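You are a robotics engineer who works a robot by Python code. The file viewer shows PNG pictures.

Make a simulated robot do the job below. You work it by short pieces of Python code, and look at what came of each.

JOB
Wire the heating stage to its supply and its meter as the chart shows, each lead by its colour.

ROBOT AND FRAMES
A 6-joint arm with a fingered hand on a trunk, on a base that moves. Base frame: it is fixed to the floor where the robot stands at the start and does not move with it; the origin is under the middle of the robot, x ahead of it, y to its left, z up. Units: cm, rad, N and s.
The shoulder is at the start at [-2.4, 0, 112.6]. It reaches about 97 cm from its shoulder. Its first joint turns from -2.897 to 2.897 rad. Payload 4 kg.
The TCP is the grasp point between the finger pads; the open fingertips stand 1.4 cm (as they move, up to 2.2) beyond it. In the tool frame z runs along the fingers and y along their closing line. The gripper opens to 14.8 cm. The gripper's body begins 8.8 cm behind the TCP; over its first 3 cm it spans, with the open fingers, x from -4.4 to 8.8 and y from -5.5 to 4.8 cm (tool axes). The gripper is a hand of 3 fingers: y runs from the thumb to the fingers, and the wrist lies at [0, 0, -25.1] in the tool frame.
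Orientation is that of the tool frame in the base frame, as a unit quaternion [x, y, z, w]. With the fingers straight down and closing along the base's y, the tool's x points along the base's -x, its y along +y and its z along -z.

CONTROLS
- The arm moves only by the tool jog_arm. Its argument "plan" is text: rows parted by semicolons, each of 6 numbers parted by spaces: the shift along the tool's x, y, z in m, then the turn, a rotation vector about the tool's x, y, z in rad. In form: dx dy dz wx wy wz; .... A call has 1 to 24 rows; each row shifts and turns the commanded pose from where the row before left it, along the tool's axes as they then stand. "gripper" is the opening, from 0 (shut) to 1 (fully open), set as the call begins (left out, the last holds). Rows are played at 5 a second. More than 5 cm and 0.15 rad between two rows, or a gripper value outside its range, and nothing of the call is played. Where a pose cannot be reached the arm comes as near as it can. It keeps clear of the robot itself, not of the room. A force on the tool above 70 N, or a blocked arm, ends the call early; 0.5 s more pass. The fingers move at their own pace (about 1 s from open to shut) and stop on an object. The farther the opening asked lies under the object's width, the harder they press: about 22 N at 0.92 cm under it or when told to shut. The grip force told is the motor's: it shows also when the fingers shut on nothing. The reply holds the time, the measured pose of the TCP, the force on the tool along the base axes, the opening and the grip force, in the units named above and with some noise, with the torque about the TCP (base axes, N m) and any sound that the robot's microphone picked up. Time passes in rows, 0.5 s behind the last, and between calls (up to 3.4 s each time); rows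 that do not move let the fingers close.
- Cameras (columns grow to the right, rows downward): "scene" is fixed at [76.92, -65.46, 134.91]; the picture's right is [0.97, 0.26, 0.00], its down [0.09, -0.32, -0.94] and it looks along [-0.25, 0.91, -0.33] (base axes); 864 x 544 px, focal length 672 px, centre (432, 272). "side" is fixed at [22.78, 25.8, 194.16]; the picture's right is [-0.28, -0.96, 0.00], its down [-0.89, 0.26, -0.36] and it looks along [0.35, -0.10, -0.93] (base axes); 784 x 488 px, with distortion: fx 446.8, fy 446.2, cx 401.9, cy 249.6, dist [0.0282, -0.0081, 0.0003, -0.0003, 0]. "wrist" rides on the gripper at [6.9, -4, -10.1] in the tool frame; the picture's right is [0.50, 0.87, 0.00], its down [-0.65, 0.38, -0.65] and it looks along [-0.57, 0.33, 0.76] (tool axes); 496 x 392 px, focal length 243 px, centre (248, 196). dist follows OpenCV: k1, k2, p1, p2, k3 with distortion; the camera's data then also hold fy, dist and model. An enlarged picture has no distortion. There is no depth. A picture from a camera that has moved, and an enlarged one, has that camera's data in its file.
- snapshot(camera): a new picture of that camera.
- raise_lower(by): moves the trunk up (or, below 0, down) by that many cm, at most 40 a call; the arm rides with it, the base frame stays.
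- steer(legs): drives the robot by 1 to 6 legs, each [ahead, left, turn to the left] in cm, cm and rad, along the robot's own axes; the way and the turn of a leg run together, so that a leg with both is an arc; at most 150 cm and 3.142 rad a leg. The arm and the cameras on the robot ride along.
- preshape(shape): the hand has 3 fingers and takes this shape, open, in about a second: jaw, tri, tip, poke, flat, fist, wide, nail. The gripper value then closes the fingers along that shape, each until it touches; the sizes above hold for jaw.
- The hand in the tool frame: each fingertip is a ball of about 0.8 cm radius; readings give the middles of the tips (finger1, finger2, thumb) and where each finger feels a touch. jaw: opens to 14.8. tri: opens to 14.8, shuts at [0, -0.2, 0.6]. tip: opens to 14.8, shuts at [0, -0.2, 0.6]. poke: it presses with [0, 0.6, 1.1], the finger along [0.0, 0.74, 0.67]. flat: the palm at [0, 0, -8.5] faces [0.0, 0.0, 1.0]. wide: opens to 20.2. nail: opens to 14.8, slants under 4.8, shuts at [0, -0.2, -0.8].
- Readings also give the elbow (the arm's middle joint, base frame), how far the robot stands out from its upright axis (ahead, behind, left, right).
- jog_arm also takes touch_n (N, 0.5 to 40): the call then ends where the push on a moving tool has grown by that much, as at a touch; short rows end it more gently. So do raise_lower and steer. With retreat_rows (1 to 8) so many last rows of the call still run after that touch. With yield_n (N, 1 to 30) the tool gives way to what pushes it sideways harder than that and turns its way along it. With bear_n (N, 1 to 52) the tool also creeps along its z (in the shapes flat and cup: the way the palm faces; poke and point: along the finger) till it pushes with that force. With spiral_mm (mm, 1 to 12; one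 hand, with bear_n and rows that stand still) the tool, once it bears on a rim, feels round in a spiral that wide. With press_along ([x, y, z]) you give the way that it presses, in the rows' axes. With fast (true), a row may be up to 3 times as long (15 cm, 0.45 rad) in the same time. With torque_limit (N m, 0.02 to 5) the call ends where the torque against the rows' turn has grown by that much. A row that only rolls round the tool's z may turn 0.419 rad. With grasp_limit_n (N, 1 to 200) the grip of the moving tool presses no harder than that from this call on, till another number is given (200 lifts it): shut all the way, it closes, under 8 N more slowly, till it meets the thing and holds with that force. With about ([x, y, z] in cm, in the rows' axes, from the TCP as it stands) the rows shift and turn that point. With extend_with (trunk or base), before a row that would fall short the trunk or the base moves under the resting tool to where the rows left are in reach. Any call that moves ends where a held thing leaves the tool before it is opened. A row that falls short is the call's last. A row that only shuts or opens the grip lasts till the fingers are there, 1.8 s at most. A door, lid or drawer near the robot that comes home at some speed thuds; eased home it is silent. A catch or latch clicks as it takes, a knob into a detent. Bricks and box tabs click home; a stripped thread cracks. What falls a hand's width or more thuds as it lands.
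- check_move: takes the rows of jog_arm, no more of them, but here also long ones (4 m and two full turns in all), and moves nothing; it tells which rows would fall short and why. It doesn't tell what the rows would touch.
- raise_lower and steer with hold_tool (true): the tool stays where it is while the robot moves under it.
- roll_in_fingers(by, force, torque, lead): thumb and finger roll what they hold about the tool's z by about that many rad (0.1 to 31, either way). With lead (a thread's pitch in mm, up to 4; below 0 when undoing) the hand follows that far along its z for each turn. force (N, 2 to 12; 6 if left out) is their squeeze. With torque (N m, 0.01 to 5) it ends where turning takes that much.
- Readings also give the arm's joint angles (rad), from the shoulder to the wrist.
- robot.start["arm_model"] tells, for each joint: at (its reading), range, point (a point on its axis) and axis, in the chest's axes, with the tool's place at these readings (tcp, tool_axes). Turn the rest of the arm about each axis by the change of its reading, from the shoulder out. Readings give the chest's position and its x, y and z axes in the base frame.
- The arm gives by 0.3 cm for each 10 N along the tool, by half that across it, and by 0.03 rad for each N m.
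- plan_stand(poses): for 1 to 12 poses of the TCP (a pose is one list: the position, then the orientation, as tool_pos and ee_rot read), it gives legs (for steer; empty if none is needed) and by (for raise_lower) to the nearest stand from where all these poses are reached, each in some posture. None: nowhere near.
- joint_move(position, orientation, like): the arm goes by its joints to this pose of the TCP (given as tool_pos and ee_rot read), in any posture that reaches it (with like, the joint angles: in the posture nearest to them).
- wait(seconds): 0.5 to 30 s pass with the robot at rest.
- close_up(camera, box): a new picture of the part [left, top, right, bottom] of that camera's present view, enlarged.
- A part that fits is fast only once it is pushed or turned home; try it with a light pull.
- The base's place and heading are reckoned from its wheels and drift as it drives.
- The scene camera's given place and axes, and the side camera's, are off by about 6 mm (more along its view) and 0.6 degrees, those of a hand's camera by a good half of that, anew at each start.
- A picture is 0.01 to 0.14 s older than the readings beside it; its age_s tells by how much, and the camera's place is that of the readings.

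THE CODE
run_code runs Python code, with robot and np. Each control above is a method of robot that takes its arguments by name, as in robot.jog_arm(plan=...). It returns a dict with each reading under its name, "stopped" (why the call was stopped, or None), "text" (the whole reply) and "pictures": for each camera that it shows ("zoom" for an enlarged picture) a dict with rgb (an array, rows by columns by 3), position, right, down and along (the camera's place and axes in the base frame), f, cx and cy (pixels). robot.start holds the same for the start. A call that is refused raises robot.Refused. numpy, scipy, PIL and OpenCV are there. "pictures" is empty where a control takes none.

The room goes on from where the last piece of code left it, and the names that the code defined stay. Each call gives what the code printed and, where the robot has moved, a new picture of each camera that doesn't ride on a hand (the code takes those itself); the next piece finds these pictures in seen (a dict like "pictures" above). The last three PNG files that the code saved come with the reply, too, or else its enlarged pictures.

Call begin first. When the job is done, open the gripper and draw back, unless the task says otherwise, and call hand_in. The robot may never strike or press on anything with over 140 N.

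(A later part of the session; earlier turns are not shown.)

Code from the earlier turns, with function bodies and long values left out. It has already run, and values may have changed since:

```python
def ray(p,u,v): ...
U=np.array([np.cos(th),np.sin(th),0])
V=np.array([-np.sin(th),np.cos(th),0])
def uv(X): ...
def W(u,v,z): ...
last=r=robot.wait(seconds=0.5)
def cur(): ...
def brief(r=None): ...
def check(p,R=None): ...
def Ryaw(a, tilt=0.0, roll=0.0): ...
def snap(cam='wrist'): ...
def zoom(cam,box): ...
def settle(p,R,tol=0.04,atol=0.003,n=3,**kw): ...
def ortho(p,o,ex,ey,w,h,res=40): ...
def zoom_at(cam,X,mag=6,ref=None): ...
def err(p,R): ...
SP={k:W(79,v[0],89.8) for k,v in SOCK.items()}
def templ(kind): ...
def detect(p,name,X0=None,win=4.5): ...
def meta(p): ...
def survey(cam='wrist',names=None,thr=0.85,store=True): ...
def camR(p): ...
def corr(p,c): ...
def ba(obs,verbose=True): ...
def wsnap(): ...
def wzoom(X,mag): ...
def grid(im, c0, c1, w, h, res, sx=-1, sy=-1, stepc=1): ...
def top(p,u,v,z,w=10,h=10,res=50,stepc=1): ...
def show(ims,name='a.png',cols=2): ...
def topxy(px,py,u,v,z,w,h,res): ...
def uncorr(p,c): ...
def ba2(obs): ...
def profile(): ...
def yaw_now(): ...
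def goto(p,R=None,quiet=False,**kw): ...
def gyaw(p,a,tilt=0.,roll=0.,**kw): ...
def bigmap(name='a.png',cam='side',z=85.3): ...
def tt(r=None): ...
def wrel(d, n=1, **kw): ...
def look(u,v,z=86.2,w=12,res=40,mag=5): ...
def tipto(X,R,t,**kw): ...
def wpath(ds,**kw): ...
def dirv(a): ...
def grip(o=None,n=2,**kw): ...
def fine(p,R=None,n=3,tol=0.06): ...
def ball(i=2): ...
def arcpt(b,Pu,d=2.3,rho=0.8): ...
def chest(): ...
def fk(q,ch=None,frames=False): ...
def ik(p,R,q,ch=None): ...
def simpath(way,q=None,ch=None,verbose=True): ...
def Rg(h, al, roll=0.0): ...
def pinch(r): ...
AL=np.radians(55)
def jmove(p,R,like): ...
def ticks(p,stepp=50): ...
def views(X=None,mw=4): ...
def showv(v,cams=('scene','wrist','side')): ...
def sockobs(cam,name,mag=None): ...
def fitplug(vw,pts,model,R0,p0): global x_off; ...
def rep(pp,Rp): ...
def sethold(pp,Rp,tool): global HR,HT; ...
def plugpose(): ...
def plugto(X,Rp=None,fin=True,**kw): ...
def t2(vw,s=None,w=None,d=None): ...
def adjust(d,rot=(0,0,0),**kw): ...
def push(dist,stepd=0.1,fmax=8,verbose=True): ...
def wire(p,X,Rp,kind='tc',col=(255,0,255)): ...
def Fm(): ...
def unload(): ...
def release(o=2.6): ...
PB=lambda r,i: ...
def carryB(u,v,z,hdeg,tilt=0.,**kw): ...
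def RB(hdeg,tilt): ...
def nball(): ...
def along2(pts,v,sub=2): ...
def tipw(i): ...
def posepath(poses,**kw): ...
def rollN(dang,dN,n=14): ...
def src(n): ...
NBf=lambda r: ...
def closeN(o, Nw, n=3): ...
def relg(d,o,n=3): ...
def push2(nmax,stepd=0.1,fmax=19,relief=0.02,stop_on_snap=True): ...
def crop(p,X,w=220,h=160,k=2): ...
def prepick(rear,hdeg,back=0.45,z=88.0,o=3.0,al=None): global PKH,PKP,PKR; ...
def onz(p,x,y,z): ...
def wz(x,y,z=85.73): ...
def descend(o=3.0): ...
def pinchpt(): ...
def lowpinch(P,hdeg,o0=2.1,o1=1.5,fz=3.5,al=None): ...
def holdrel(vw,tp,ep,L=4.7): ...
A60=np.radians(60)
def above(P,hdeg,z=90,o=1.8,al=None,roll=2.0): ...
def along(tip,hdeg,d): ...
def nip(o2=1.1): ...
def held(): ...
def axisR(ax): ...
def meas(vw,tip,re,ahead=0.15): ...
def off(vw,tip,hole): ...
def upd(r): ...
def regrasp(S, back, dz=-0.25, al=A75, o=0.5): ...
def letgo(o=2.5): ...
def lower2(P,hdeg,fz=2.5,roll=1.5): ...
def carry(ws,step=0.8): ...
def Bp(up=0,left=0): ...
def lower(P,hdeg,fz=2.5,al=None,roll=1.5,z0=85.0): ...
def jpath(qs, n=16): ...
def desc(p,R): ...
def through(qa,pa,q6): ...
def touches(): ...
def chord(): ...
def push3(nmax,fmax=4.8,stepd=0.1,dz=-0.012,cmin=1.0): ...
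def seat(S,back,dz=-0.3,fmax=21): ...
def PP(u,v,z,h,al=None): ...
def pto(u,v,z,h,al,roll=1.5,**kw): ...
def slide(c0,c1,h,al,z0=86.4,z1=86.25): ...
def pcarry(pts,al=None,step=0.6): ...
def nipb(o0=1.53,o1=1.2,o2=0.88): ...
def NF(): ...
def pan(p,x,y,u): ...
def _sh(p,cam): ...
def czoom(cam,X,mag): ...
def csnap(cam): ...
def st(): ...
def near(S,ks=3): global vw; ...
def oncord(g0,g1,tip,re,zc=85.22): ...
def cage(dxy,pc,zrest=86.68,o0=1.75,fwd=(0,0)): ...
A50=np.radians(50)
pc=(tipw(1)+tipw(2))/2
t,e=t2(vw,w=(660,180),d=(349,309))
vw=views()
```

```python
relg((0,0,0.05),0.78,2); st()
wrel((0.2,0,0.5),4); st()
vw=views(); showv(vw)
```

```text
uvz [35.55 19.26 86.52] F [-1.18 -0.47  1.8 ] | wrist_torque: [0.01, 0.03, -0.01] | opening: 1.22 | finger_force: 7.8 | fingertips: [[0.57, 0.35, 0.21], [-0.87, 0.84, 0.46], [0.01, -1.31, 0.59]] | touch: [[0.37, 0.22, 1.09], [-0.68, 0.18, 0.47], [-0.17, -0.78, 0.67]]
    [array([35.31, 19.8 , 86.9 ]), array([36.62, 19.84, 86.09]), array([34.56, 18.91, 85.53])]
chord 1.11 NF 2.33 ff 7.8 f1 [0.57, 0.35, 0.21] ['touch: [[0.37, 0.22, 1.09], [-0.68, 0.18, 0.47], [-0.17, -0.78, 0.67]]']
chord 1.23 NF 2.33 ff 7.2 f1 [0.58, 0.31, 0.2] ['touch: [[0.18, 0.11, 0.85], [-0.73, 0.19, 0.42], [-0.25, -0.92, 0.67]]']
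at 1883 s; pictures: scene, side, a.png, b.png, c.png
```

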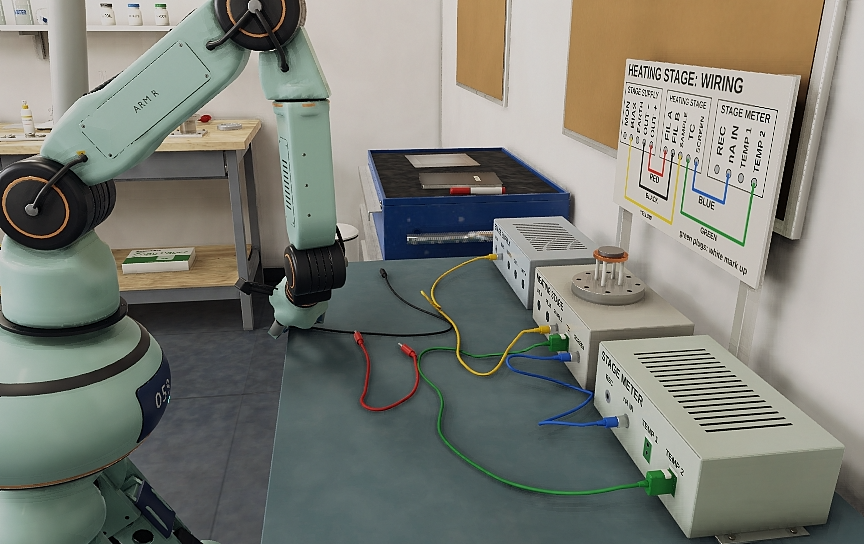

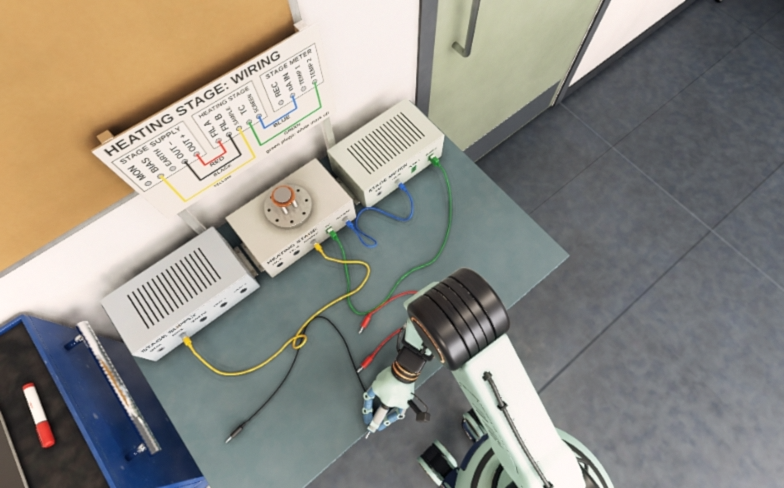

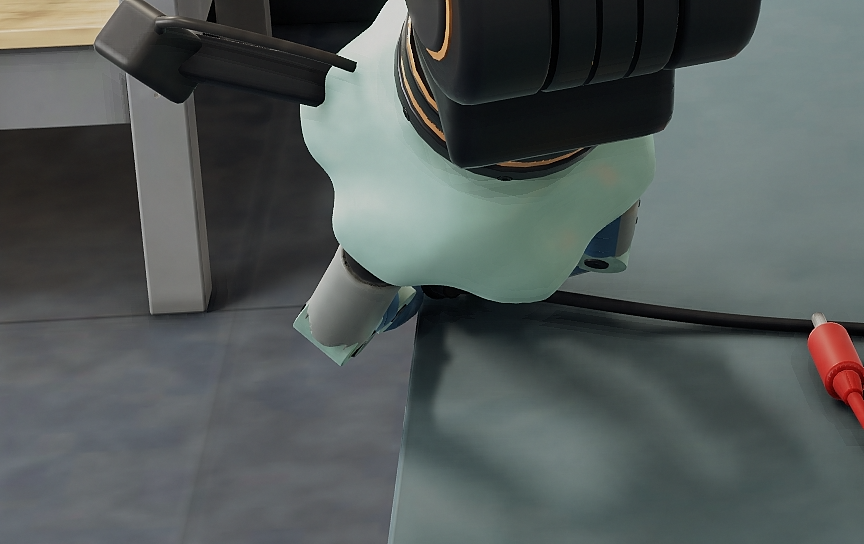

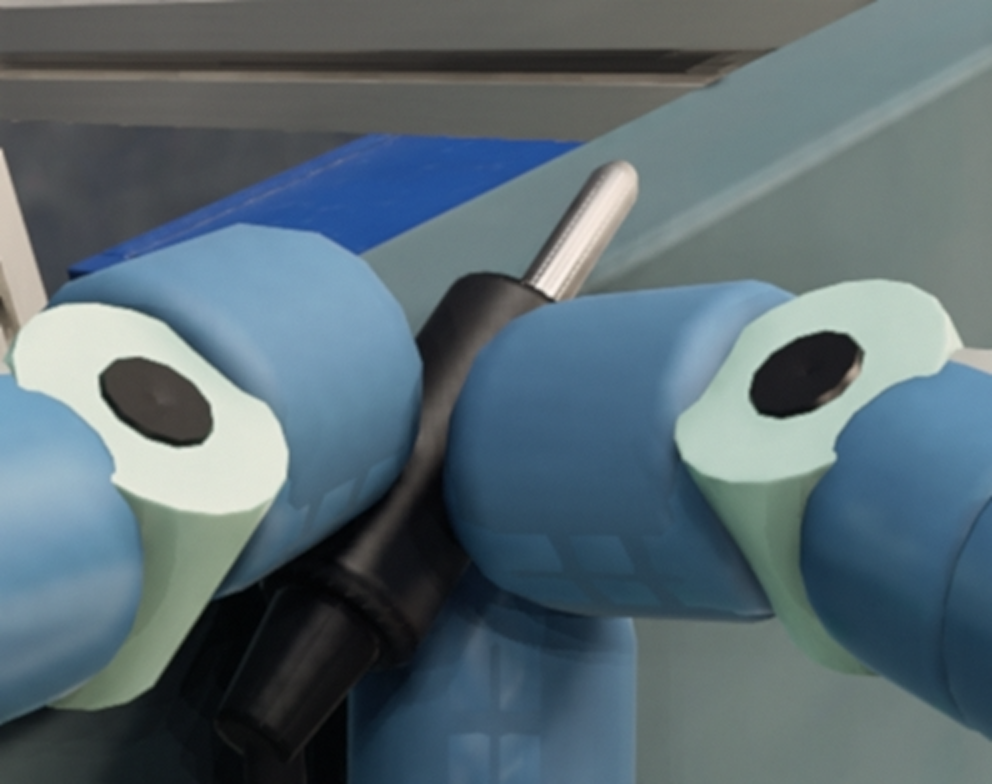

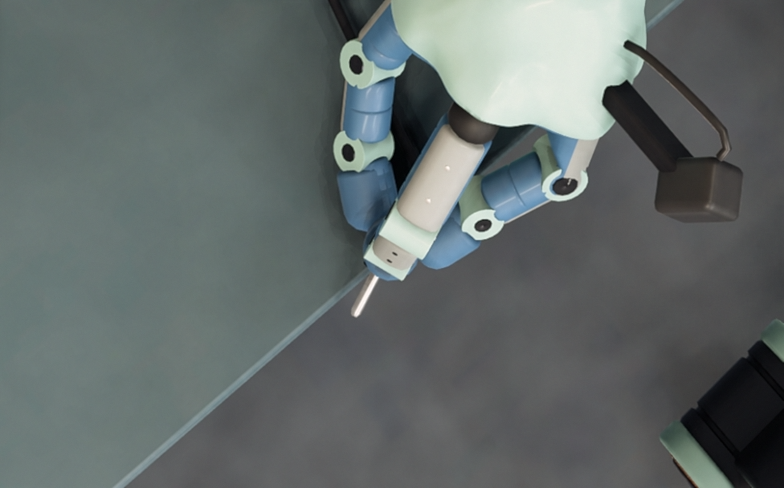

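```python
wrel((0.8,0.5,1.0),4); st()
pcarry([(38.5,23,88,108),(42,27,88.5,100)],al=A50); st()
bigmap('a.png')
```

```text
chord 1.13 NF 2.33 ff 7.4 f1 [0.58, 0.31, 0.2] ['touch: [[0.14, 0.1, 0.8], [-0.81, 0.11, 0.51], [-0.25, -0.87, 0.61]]']
uvz [38.58 23.03 88.87] F [-0.46  0.2  -0.2 ] | wrist_torque: [0.0, 0.0, -0.04] | opening: 1.21 | finger_force: 7.1 | fingertips: [[0.69, 0.41, 0.32], [-1.01, 0.71, 0.51], [0.0, -1.48, 0.63]] | touch: [[0.12, 0.07, 0.64], [-0.86, 0.23, 0.52], [-0.33, -0.93, 0.59]]
uvz [42.18 27.15 89.25] F [0.53 0.21 0.  ] | wrist_torque: [-0.02, -0.01, 0.01] | opening: 1.32 | finger_force: 5.4 | fingertips: [[0.69, 0.41, 0.32], [-1.01, 0.71, 0.51], [0.06, -1.39, 0.49]] | touch: [-, [-0.78, 0.14, 0.54], [-0.25, -0.92, 0.48]]
chord 1.19 NF 2.36 ff 5.4 f1 [0.69, 0.41, 0.32] ['touch: [-, [-0.78, 0.14, 0.54], [-0.25, -0.92, 0.48]]']
at 1888 s; pictures: scene, side, a.png
```

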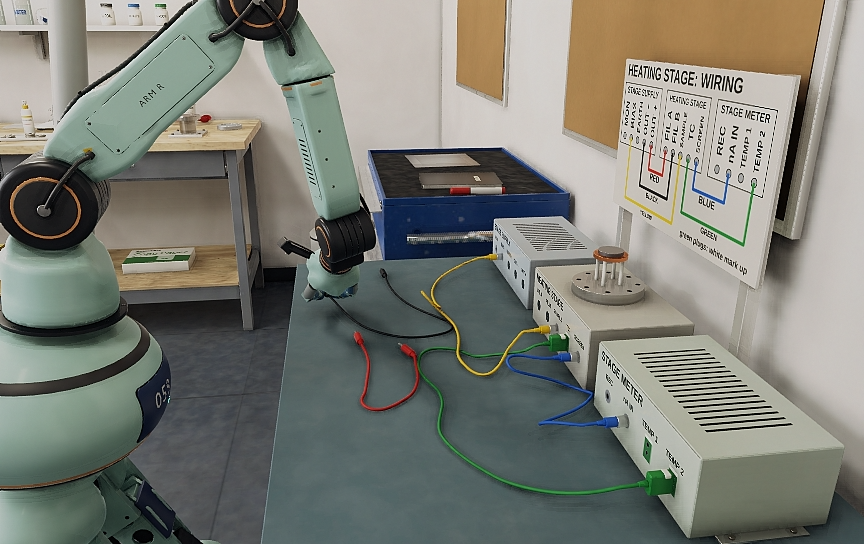

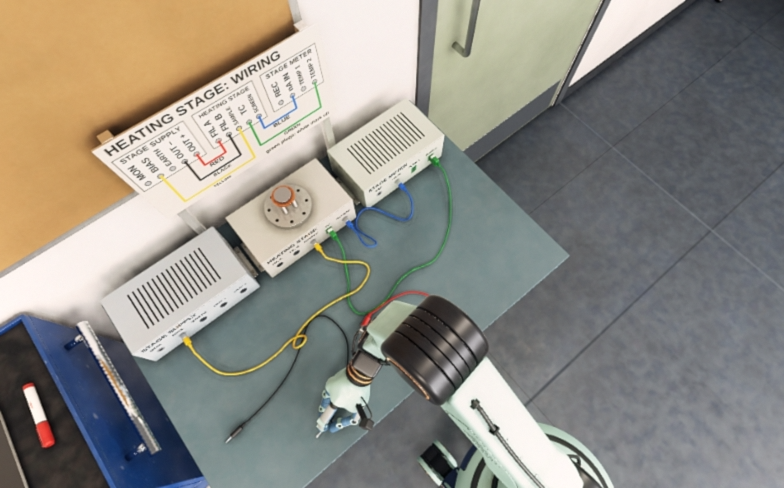

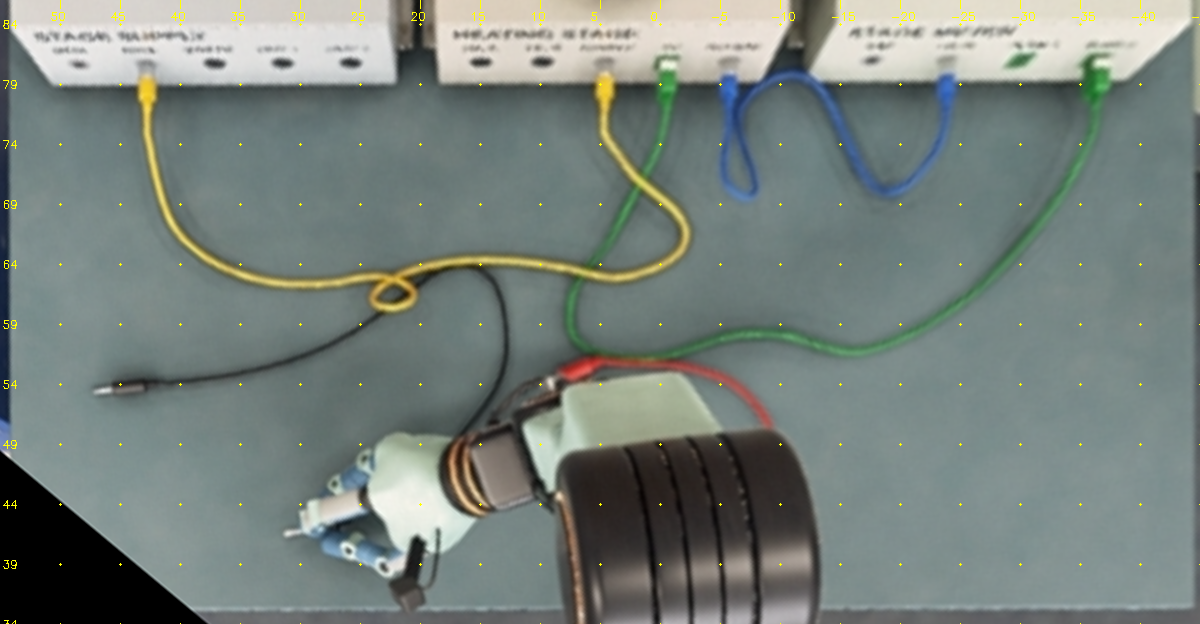

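```python
pto(43,27,86.7,98,A50,step=0.4,touch_n=3); st()
vw=views(); showv(vw)
```

```text
pinch [42.78 26.88 86.6 ] F [-0.22 -0.01 -0.2 ] ['touch: [[0.08, 0.12, 0.79], [-0.73, 0.15, 0.48], [-0.33, -0.84, 0.61]]']
chord 1.08 NF 2.29 ff 7.4 f1 [0.66, 0.3, 0.14] ['touch: [[0.08, 0.12, 0.79], [-0.73, 0.15, 0.48], [-0.33, -0.84, 0.61]]']
at 1890 s; pictures: scene, side, a.png, b.png, c.png
```

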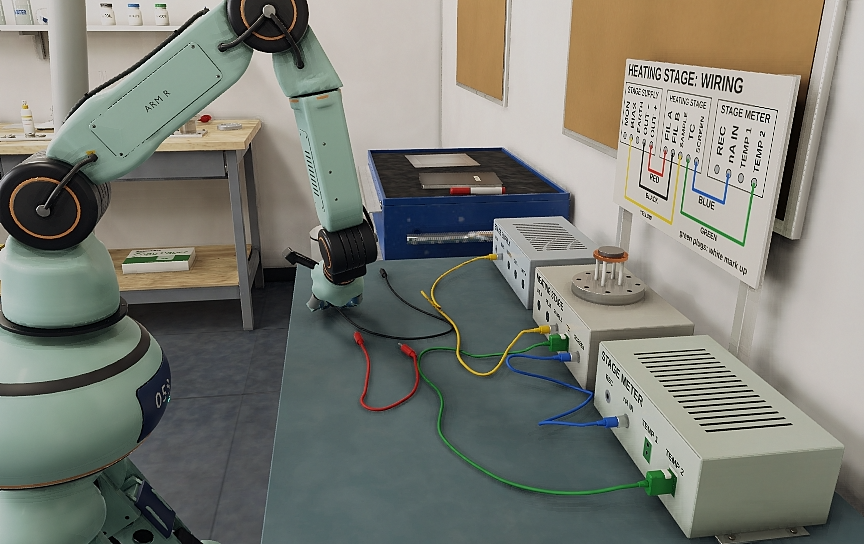

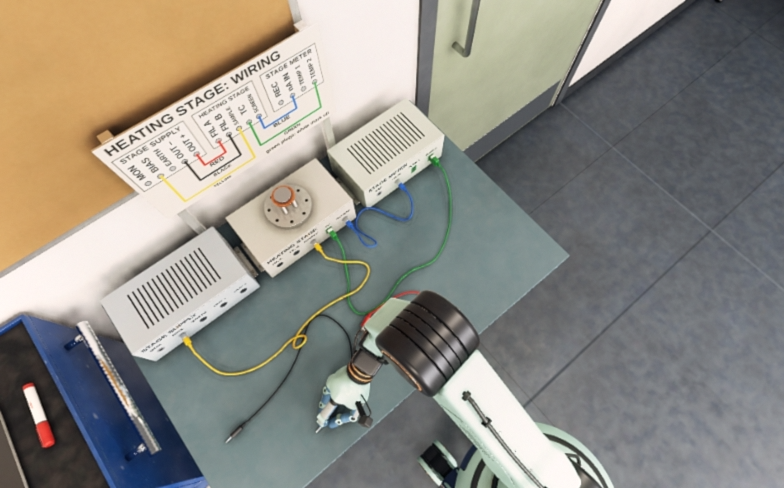

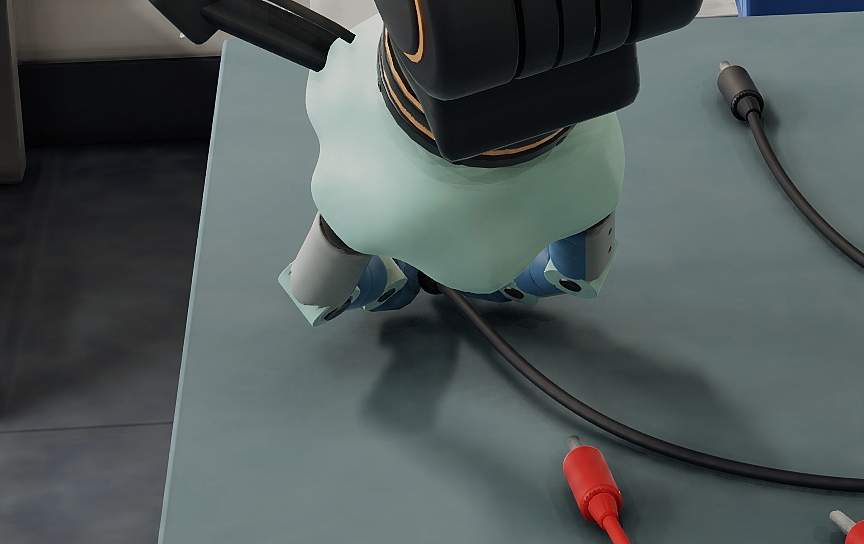

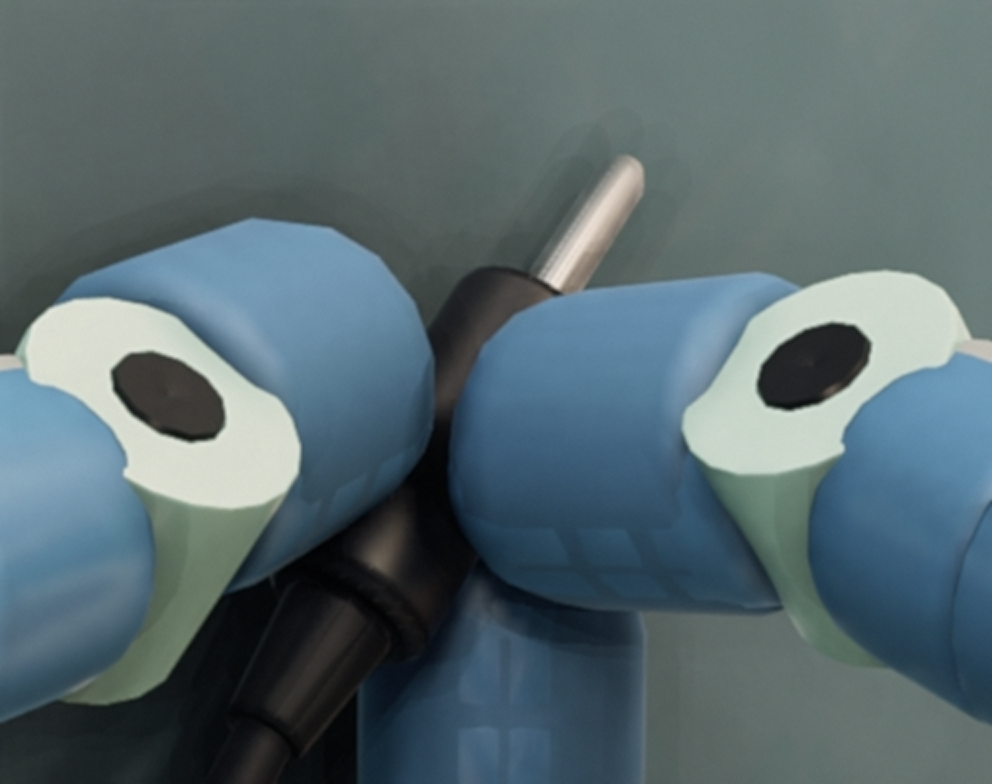

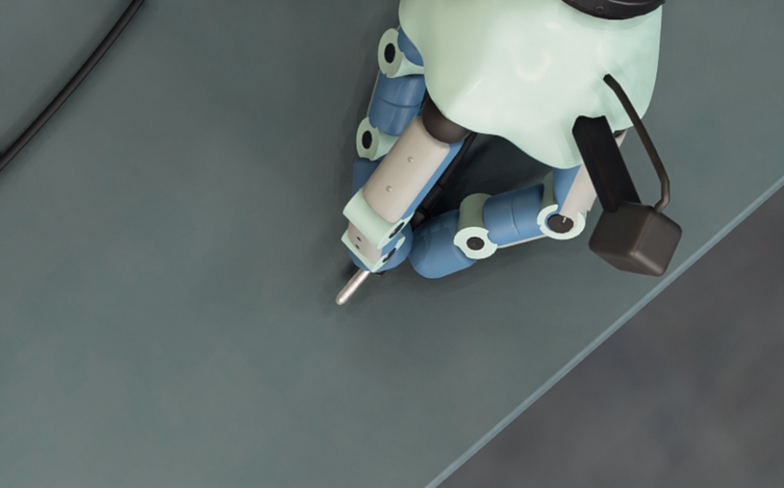

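```python
grip(0.44,3); st(); Fm(); st()
vw=views(); showv(vw,('wrist',))
```

```text
chord 1.14 NF 2.29 ff 12.0 f1 [0.47, 0.15, 0.12] ['touch: [[0.03, 0.07, 0.78], [-0.82, 0.18, 0.43], [-0.34, -0.85, 0.45]]']
chord 1.15 NF 2.23 ff 12.0 f1 [0.43, 0.22, 0.16] ['touch: [[-0.07, 0.1, 0.81], [-0.79, 0.28, 0.49], [-0.38, -0.79, 0.49]]']
at 1892 s; pictures: scene, side, a.png
```

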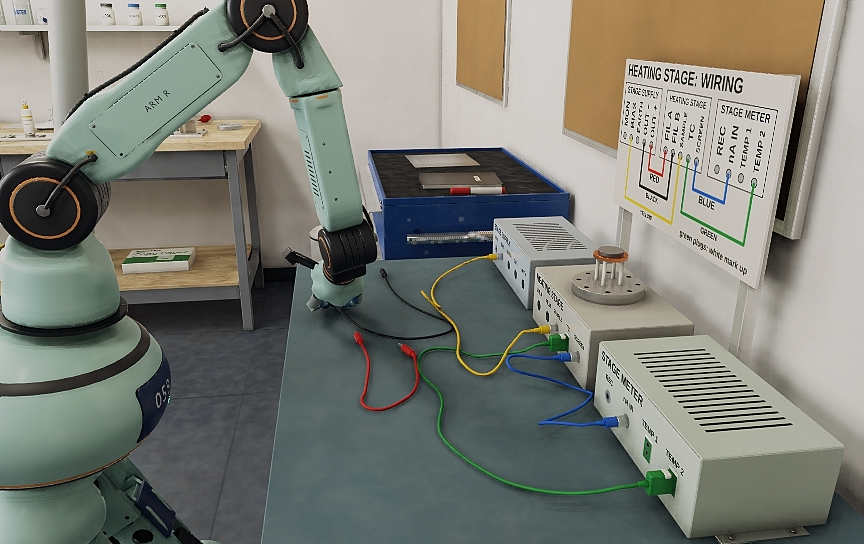

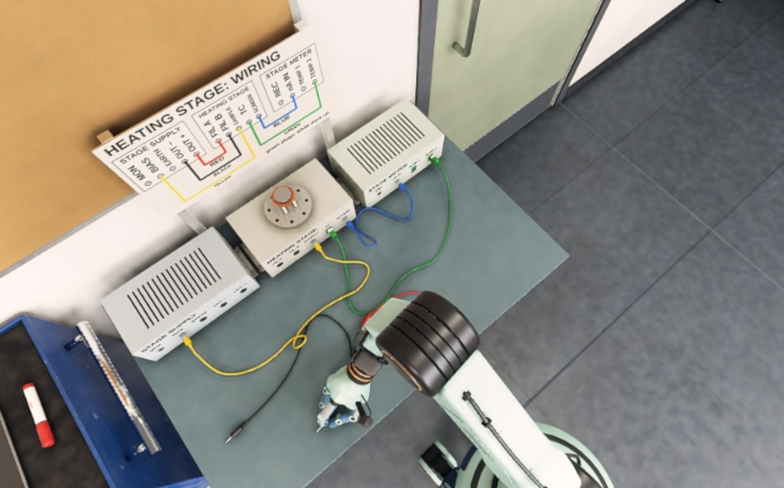

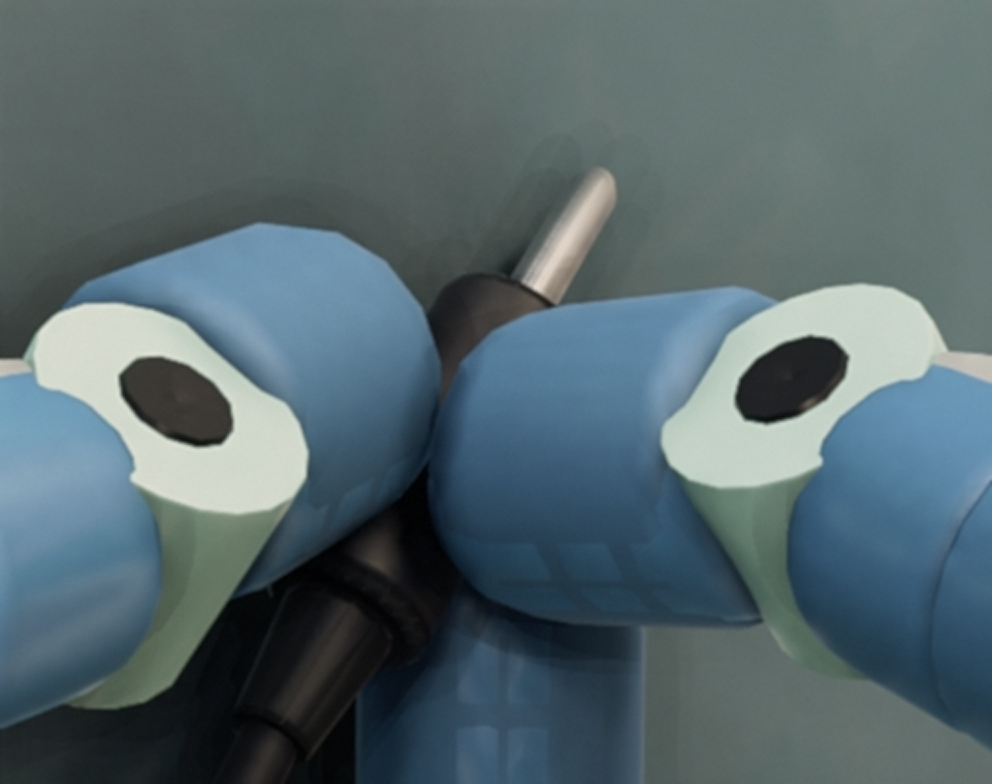

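```python
ok=pcarry([(44,27,89,95),(50,28,93,65)],al=AL); st()
bigmap('a.png')
```

```text
uvz [44.2  26.98 89.72] F [ 0.08  0.18 -0.3 ] | wrist_torque: [0.03, 0.01, 0.0] | opening: 1.17 | finger_force: 11.4 | fingertips: [[0.43, 0.22, 0.16], [-1.01, 0.71, 0.51], [0.07, -1.28, 0.6]] | touch: [[0.03, 0.15, 0.82], [-0.81, 0.2, 0.52], [-0.33, -0.86, 0.65]]
uvz [49.95 27.85 93.62] F [-0.13 -0.05 -0.2 ] | wrist_torque: [-0.04, 0.02, 0.01] | opening: 1.22 | finger_force: 13.3 | fingertips: [[0.37, 0.15, 0.07], [-0.94, 0.75, 0.32], [-0.03, -1.26, 0.49]] | touch: [[0.02, -0.02, 0.74], [-0.83, 0.25, 0.51], [-0.28, -0.78, 0.57]]
chord 1.17 NF 2.21 ff 13.3 f1 [0.37, 0.15, 0.07] ['touch: [[0.02, -0.02, 0.74], [-0.83, 0.25, 0.51], [-0.28, -0.78, 0.57]]']
at 1896 s; pictures: scene, side, a.png
```

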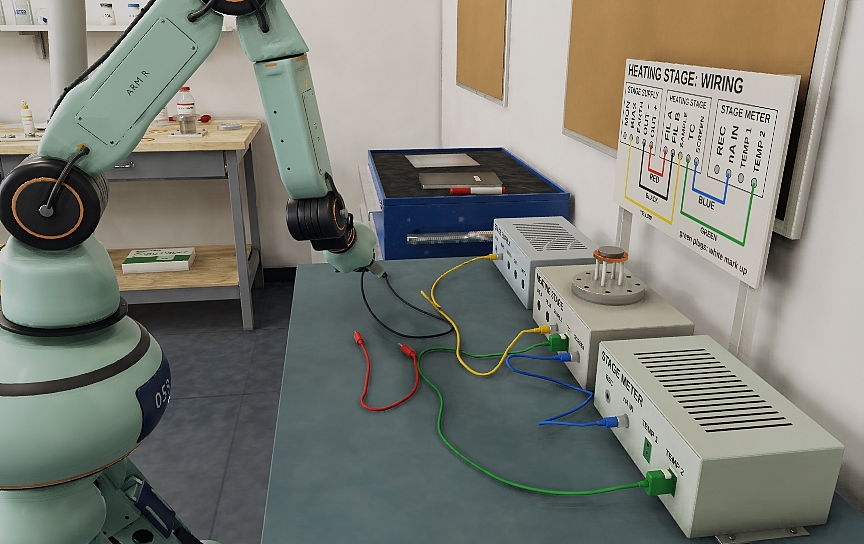

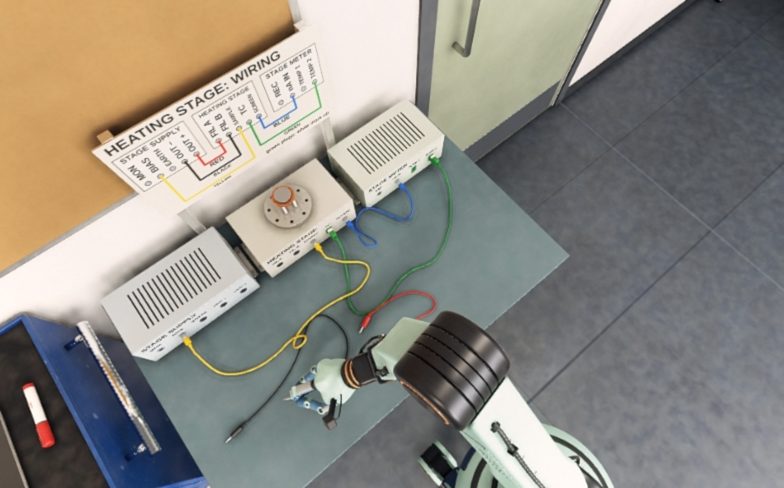

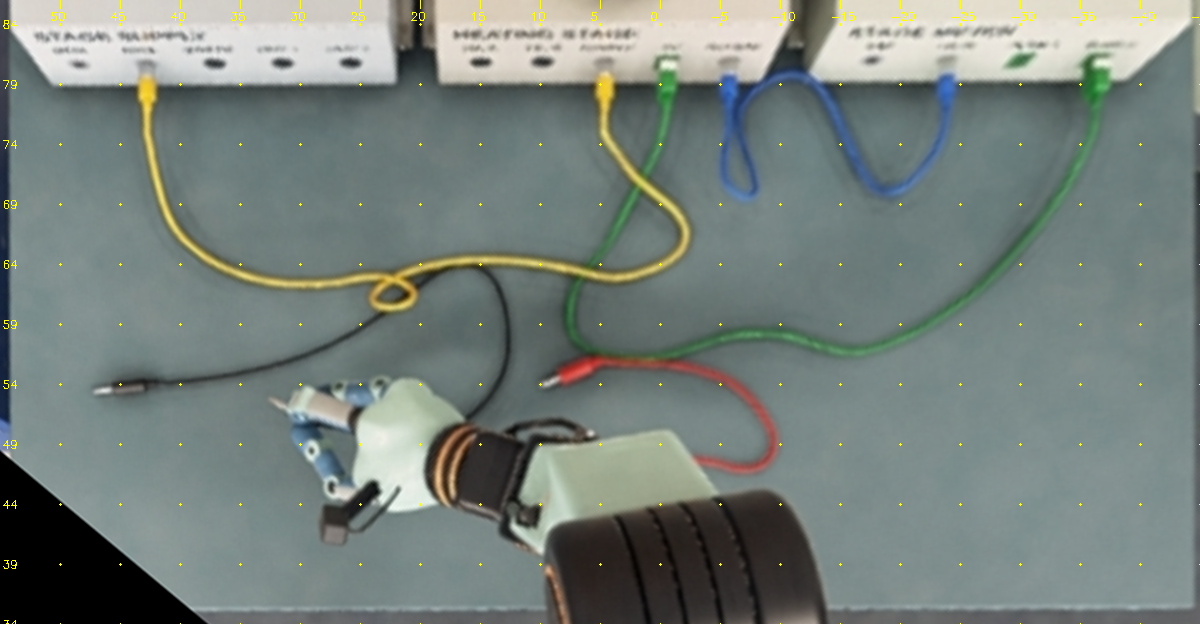

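```python
ok=pcarry([(56,27,94.5,45),(62,25,95,28)],al=AL); st()
bigmap('a.png')
```

```text
uvz [56.03 27.01 95.37] F [-0.83 -1.17 -0.3 ] | wrist_torque: [-0.02, 0.03, 0.05] | opening: 1.3 | finger_force: 13.8 | fingertips: [[0.37, 0.15, 0.07], [-0.94, 0.75, 0.32], [-0.03, -1.26, 0.49]] | touch: [[0.04, 0.03, 0.63], [-0.76, 0.22, 0.46], [-0.27, -0.78, 0.53]]
uvz [62.   24.95 95.51] F [-0.35 -0.07  0.1 ] | wrist_torque: [0.0, -0.01, 0.01] | opening: 1.23 | finger_force: 12.4 | fingertips: [[0.37, 0.15, 0.07], [-0.94, 0.75, 0.32], [-0.03, -1.26, 0.49]] | touch: [[-0.13, 0.07, 0.42], [-0.83, 0.17, 0.55], [-0.33, -0.85, 0.45]]
chord 1.14 NF 2.21 ff 12.4 f1 [0.37, 0.15, 0.07] ['touch: [[-0.13, 0.07, 0.42], [-0.83, 0.17, 0.55], [-0.33, -0.85, 0.45]]']
at 1901 s; pictures: scene, side, a.png
```

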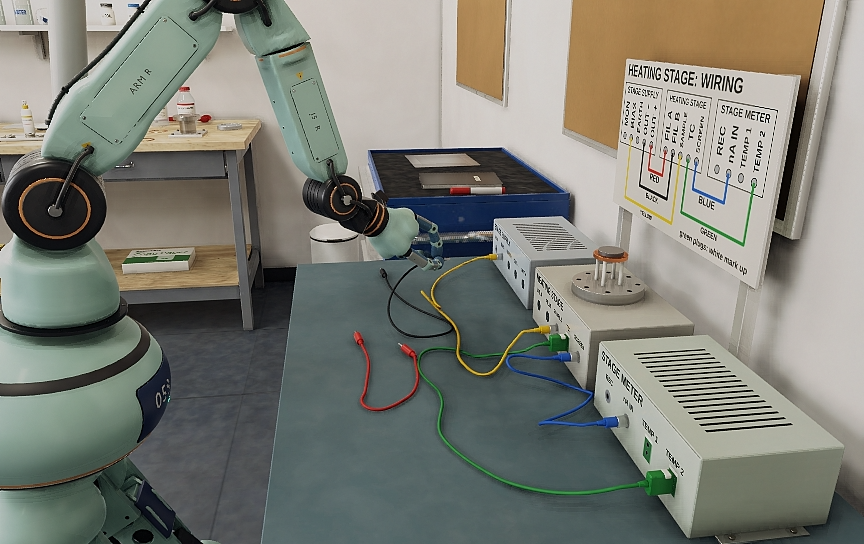

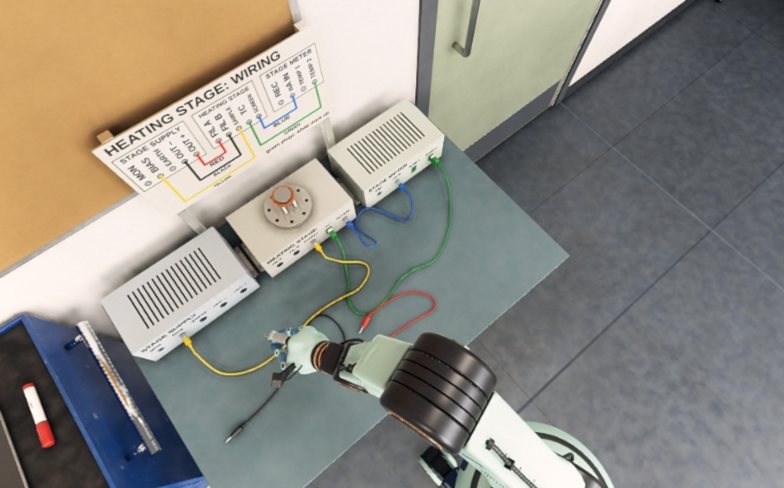

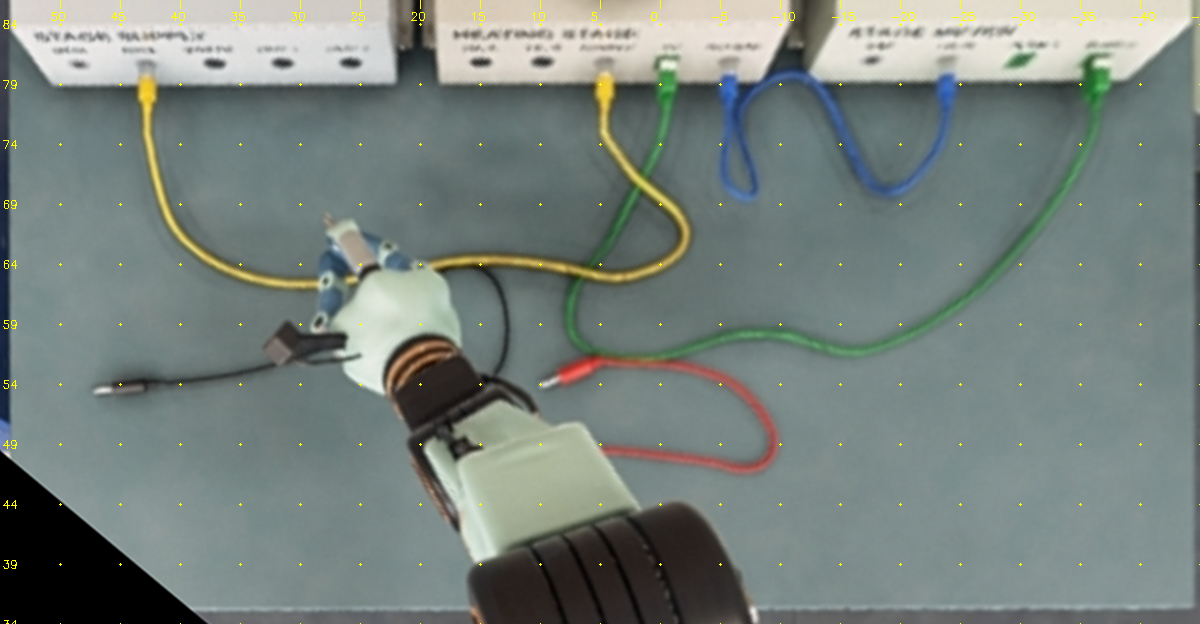

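```python
ok=pcarry([(68,19,94,8),(71,11,90.5,0)],al=A60); st()
vw=views(); showv(vw)
```

```text
uvz [67.85 18.9  94.79] F [-0.58 -0.08  0.1 ] | wrist_torque: [0.03, 0.02, 0.01] | opening: 1.22 | finger_force: 12.8 | fingertips: [[0.26, 0.13, 0.09], [-0.94, 0.57, 0.35], [0.05, -1.22, 0.5]] | touch: [[-0.2, 0.03, 0.55], [-0.84, 0.2, 0.54], [-0.3, -0.85, 0.6]]
uvz [70.85 10.97 91.23] F [ 0.51  0.43 -1.3 ] | wrist_torque: [-0.01, 0.01, 0.04] | opening: 1.17 | finger_force: 12.1 | fingertips: [[0.24, 0.04, -0.01], [-1.05, 0.7, 0.5], [0.05, -1.22, 0.5]] | touch: [-, [-0.82, 0.19, 0.48], [-0.43, -0.82, 0.55]]
chord 1.08 NF 2.21 ff 12.1 f1 [0.24, 0.04, -0.01] ['touch: [-, [-0.82, 0.19, 0.48], [-0.43, -0.82, 0.55]]']
at 1908 s; pictures: scene, side, a.png, b.png, c.png
```

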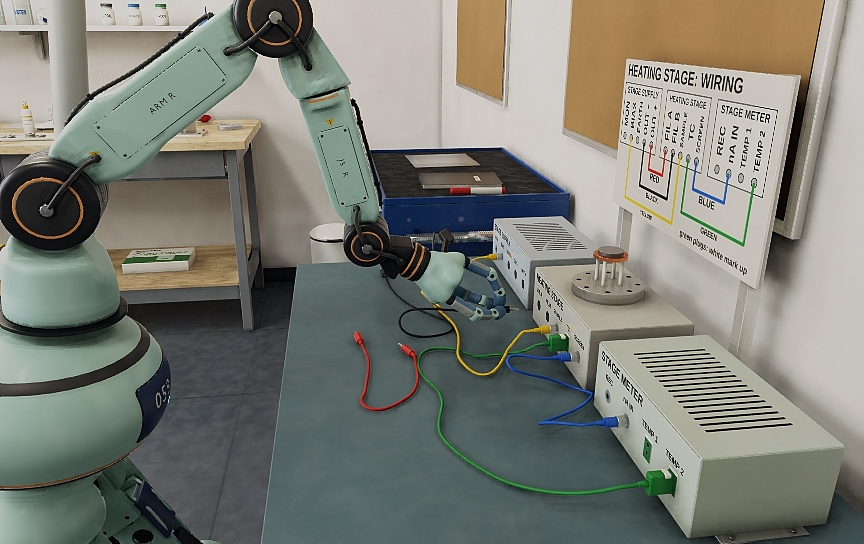

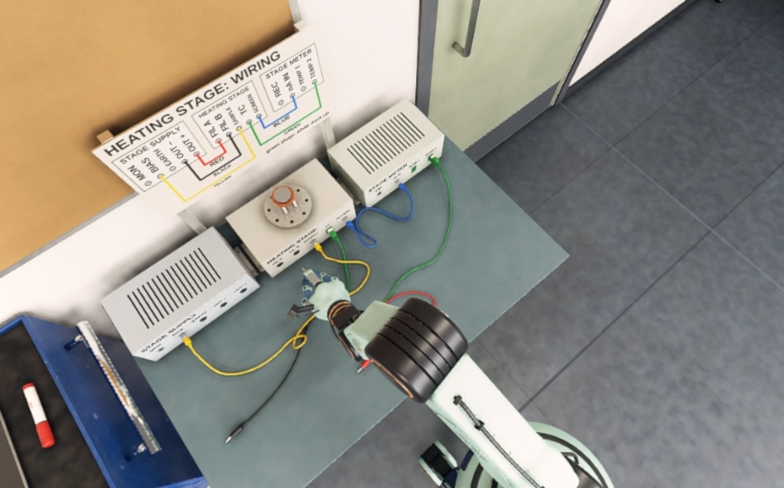

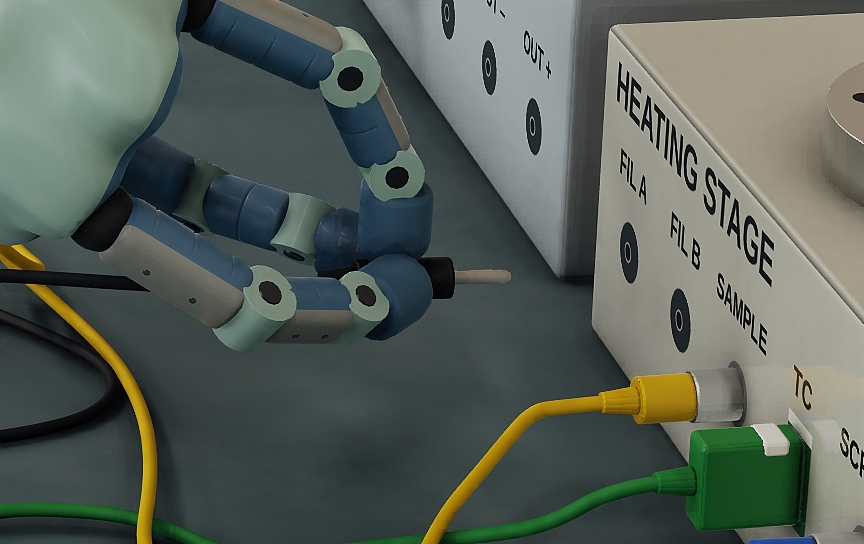

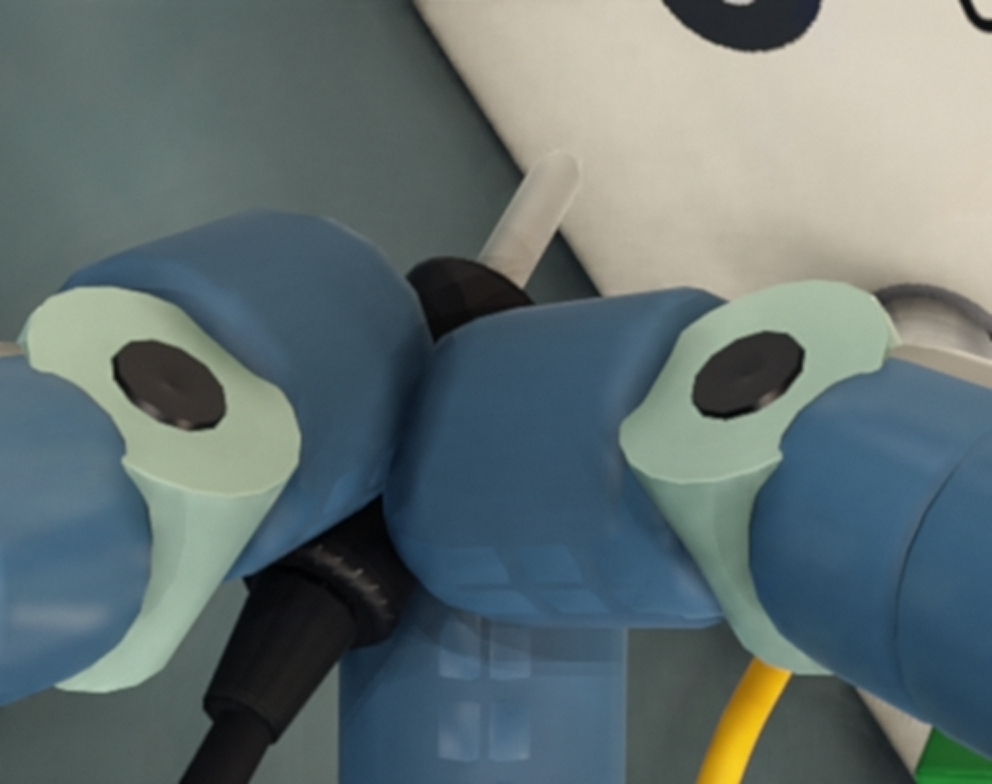

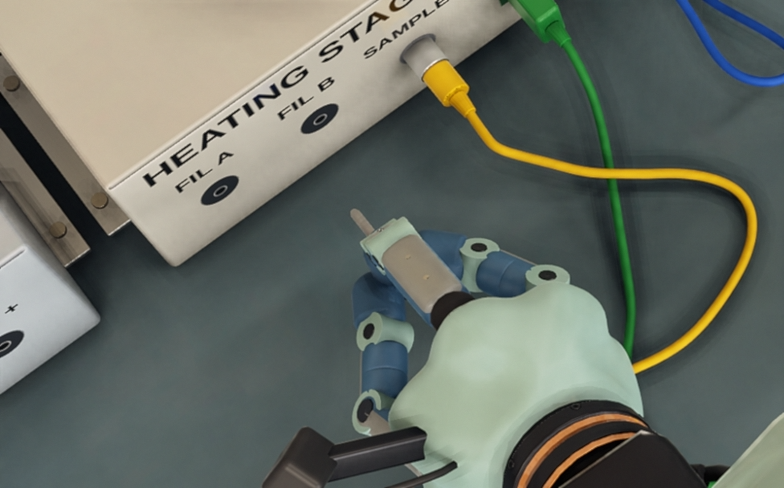

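```python
def axis2(vw,s2,w2,d2=None):
    # axis direction from two image points per camera (planes)
    ns=[]
    for cam,pts,k in (('scene',s2,1),('wrist',w2,.5),('side',d2,1)):
        if pts is None: continue
        a=ray(vw[cam],pts[0][0]*k,pts[0][1]*k)[1]; b=ray(vw[cam],pts[1][0]*k,pts[1][1]*k)[1]; n=np.cross(a,b); ns.append(n/np.linalg.norm(n))
    ax=np.linalg.svd(np.array(ns))[2][-1]; 
    if ax@U<0: ax=-ax
    a=np.array([ax@U,ax@V,ax[2]]); print('axis yaw %.1f pitch %.1f'%(np.degrees(np.arctan2(a[1],a[0])),np.degrees(np.arcsin(a[2])))); return ax
ax=axis2(vw,((507,276),(455,277)),((562,168),(240,725)))
ax=axis2(vw,((507,276),(420,278)),((562,168),(240,725)))
t,e=t2(vw,s=(507,276),w=(562,168),d=(355,213)); print(uv(t),e)
t,e=t2(vw,s=(507,276),w=(562,168)); print(uv(t),e, (tipw(1)+tipw(2))/2)
b,e=t2(vw,s=(455,277),w=(503,272)); print(uv(b),e)
h,e=t2(vw,s=(679,320),d=(320,119)); print(uv(h),e, uv(SP['FILB']))
h,e=t2(vw,s=(679,320),w=(738,-12)); print(uv(h),e)
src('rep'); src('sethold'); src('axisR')
```

```text
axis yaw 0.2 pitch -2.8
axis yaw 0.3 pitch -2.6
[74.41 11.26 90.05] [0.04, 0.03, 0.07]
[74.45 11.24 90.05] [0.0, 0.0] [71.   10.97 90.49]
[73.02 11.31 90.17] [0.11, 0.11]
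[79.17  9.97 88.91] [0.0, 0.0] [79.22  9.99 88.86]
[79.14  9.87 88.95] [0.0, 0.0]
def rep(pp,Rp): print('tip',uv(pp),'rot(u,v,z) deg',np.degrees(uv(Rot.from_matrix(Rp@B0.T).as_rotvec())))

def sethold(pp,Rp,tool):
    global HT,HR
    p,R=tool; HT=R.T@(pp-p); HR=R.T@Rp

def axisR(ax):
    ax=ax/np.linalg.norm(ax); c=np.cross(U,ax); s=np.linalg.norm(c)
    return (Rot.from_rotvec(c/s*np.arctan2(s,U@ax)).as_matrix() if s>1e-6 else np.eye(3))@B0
at 1908 s; pictures: none, as the robot has not moved
```

```python
pp=t+0.1*ax; Rp=axisR(ax); rep(pp,Rp); sethold(pp,Rp,vw['tool'])
S=W(79.17,9.9,88.92)
plugto(S-2.5*U,Bp(0),fin=False,step=0.5); st()
plugto(S-0.5*U,Bp(0),step=0.3,touch_n=3); st()
near(S)
```

```text
tip [74.55 11.24 90.05] rot(u,v,z) deg [0.   2.61 0.31]
uvz [72.9   9.71 90.08] F(uvz) [ 0.14 -0.17  0.1 ] open 1.17 ff 13.8 stop None
chord 1.12 NF 2.16 ff 13.8 f1 [0.24, 0.04, -0.01] ['touch: [[-0.16, 0.03, 0.57], [-0.84, 0.17, 0.54], [-0.44, -0.87, 0.63]]']
uvz [75.01  9.76 89.77] F(uvz) [-0.98 -0.01 -0.4 ] open 1.15 ff 16.5 stop None
chord 1.17 NF 2.02 ff 16.7 f1 [0.2, -0.04, 0.01] ['touch: [[-0.08, -0.07, 0.47], [-0.75, 0.27, 0.43], [-0.32, -0.81, 0.6]]']
at 1915 s; pictures: scene, side, a.png, b.png, c.png
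```

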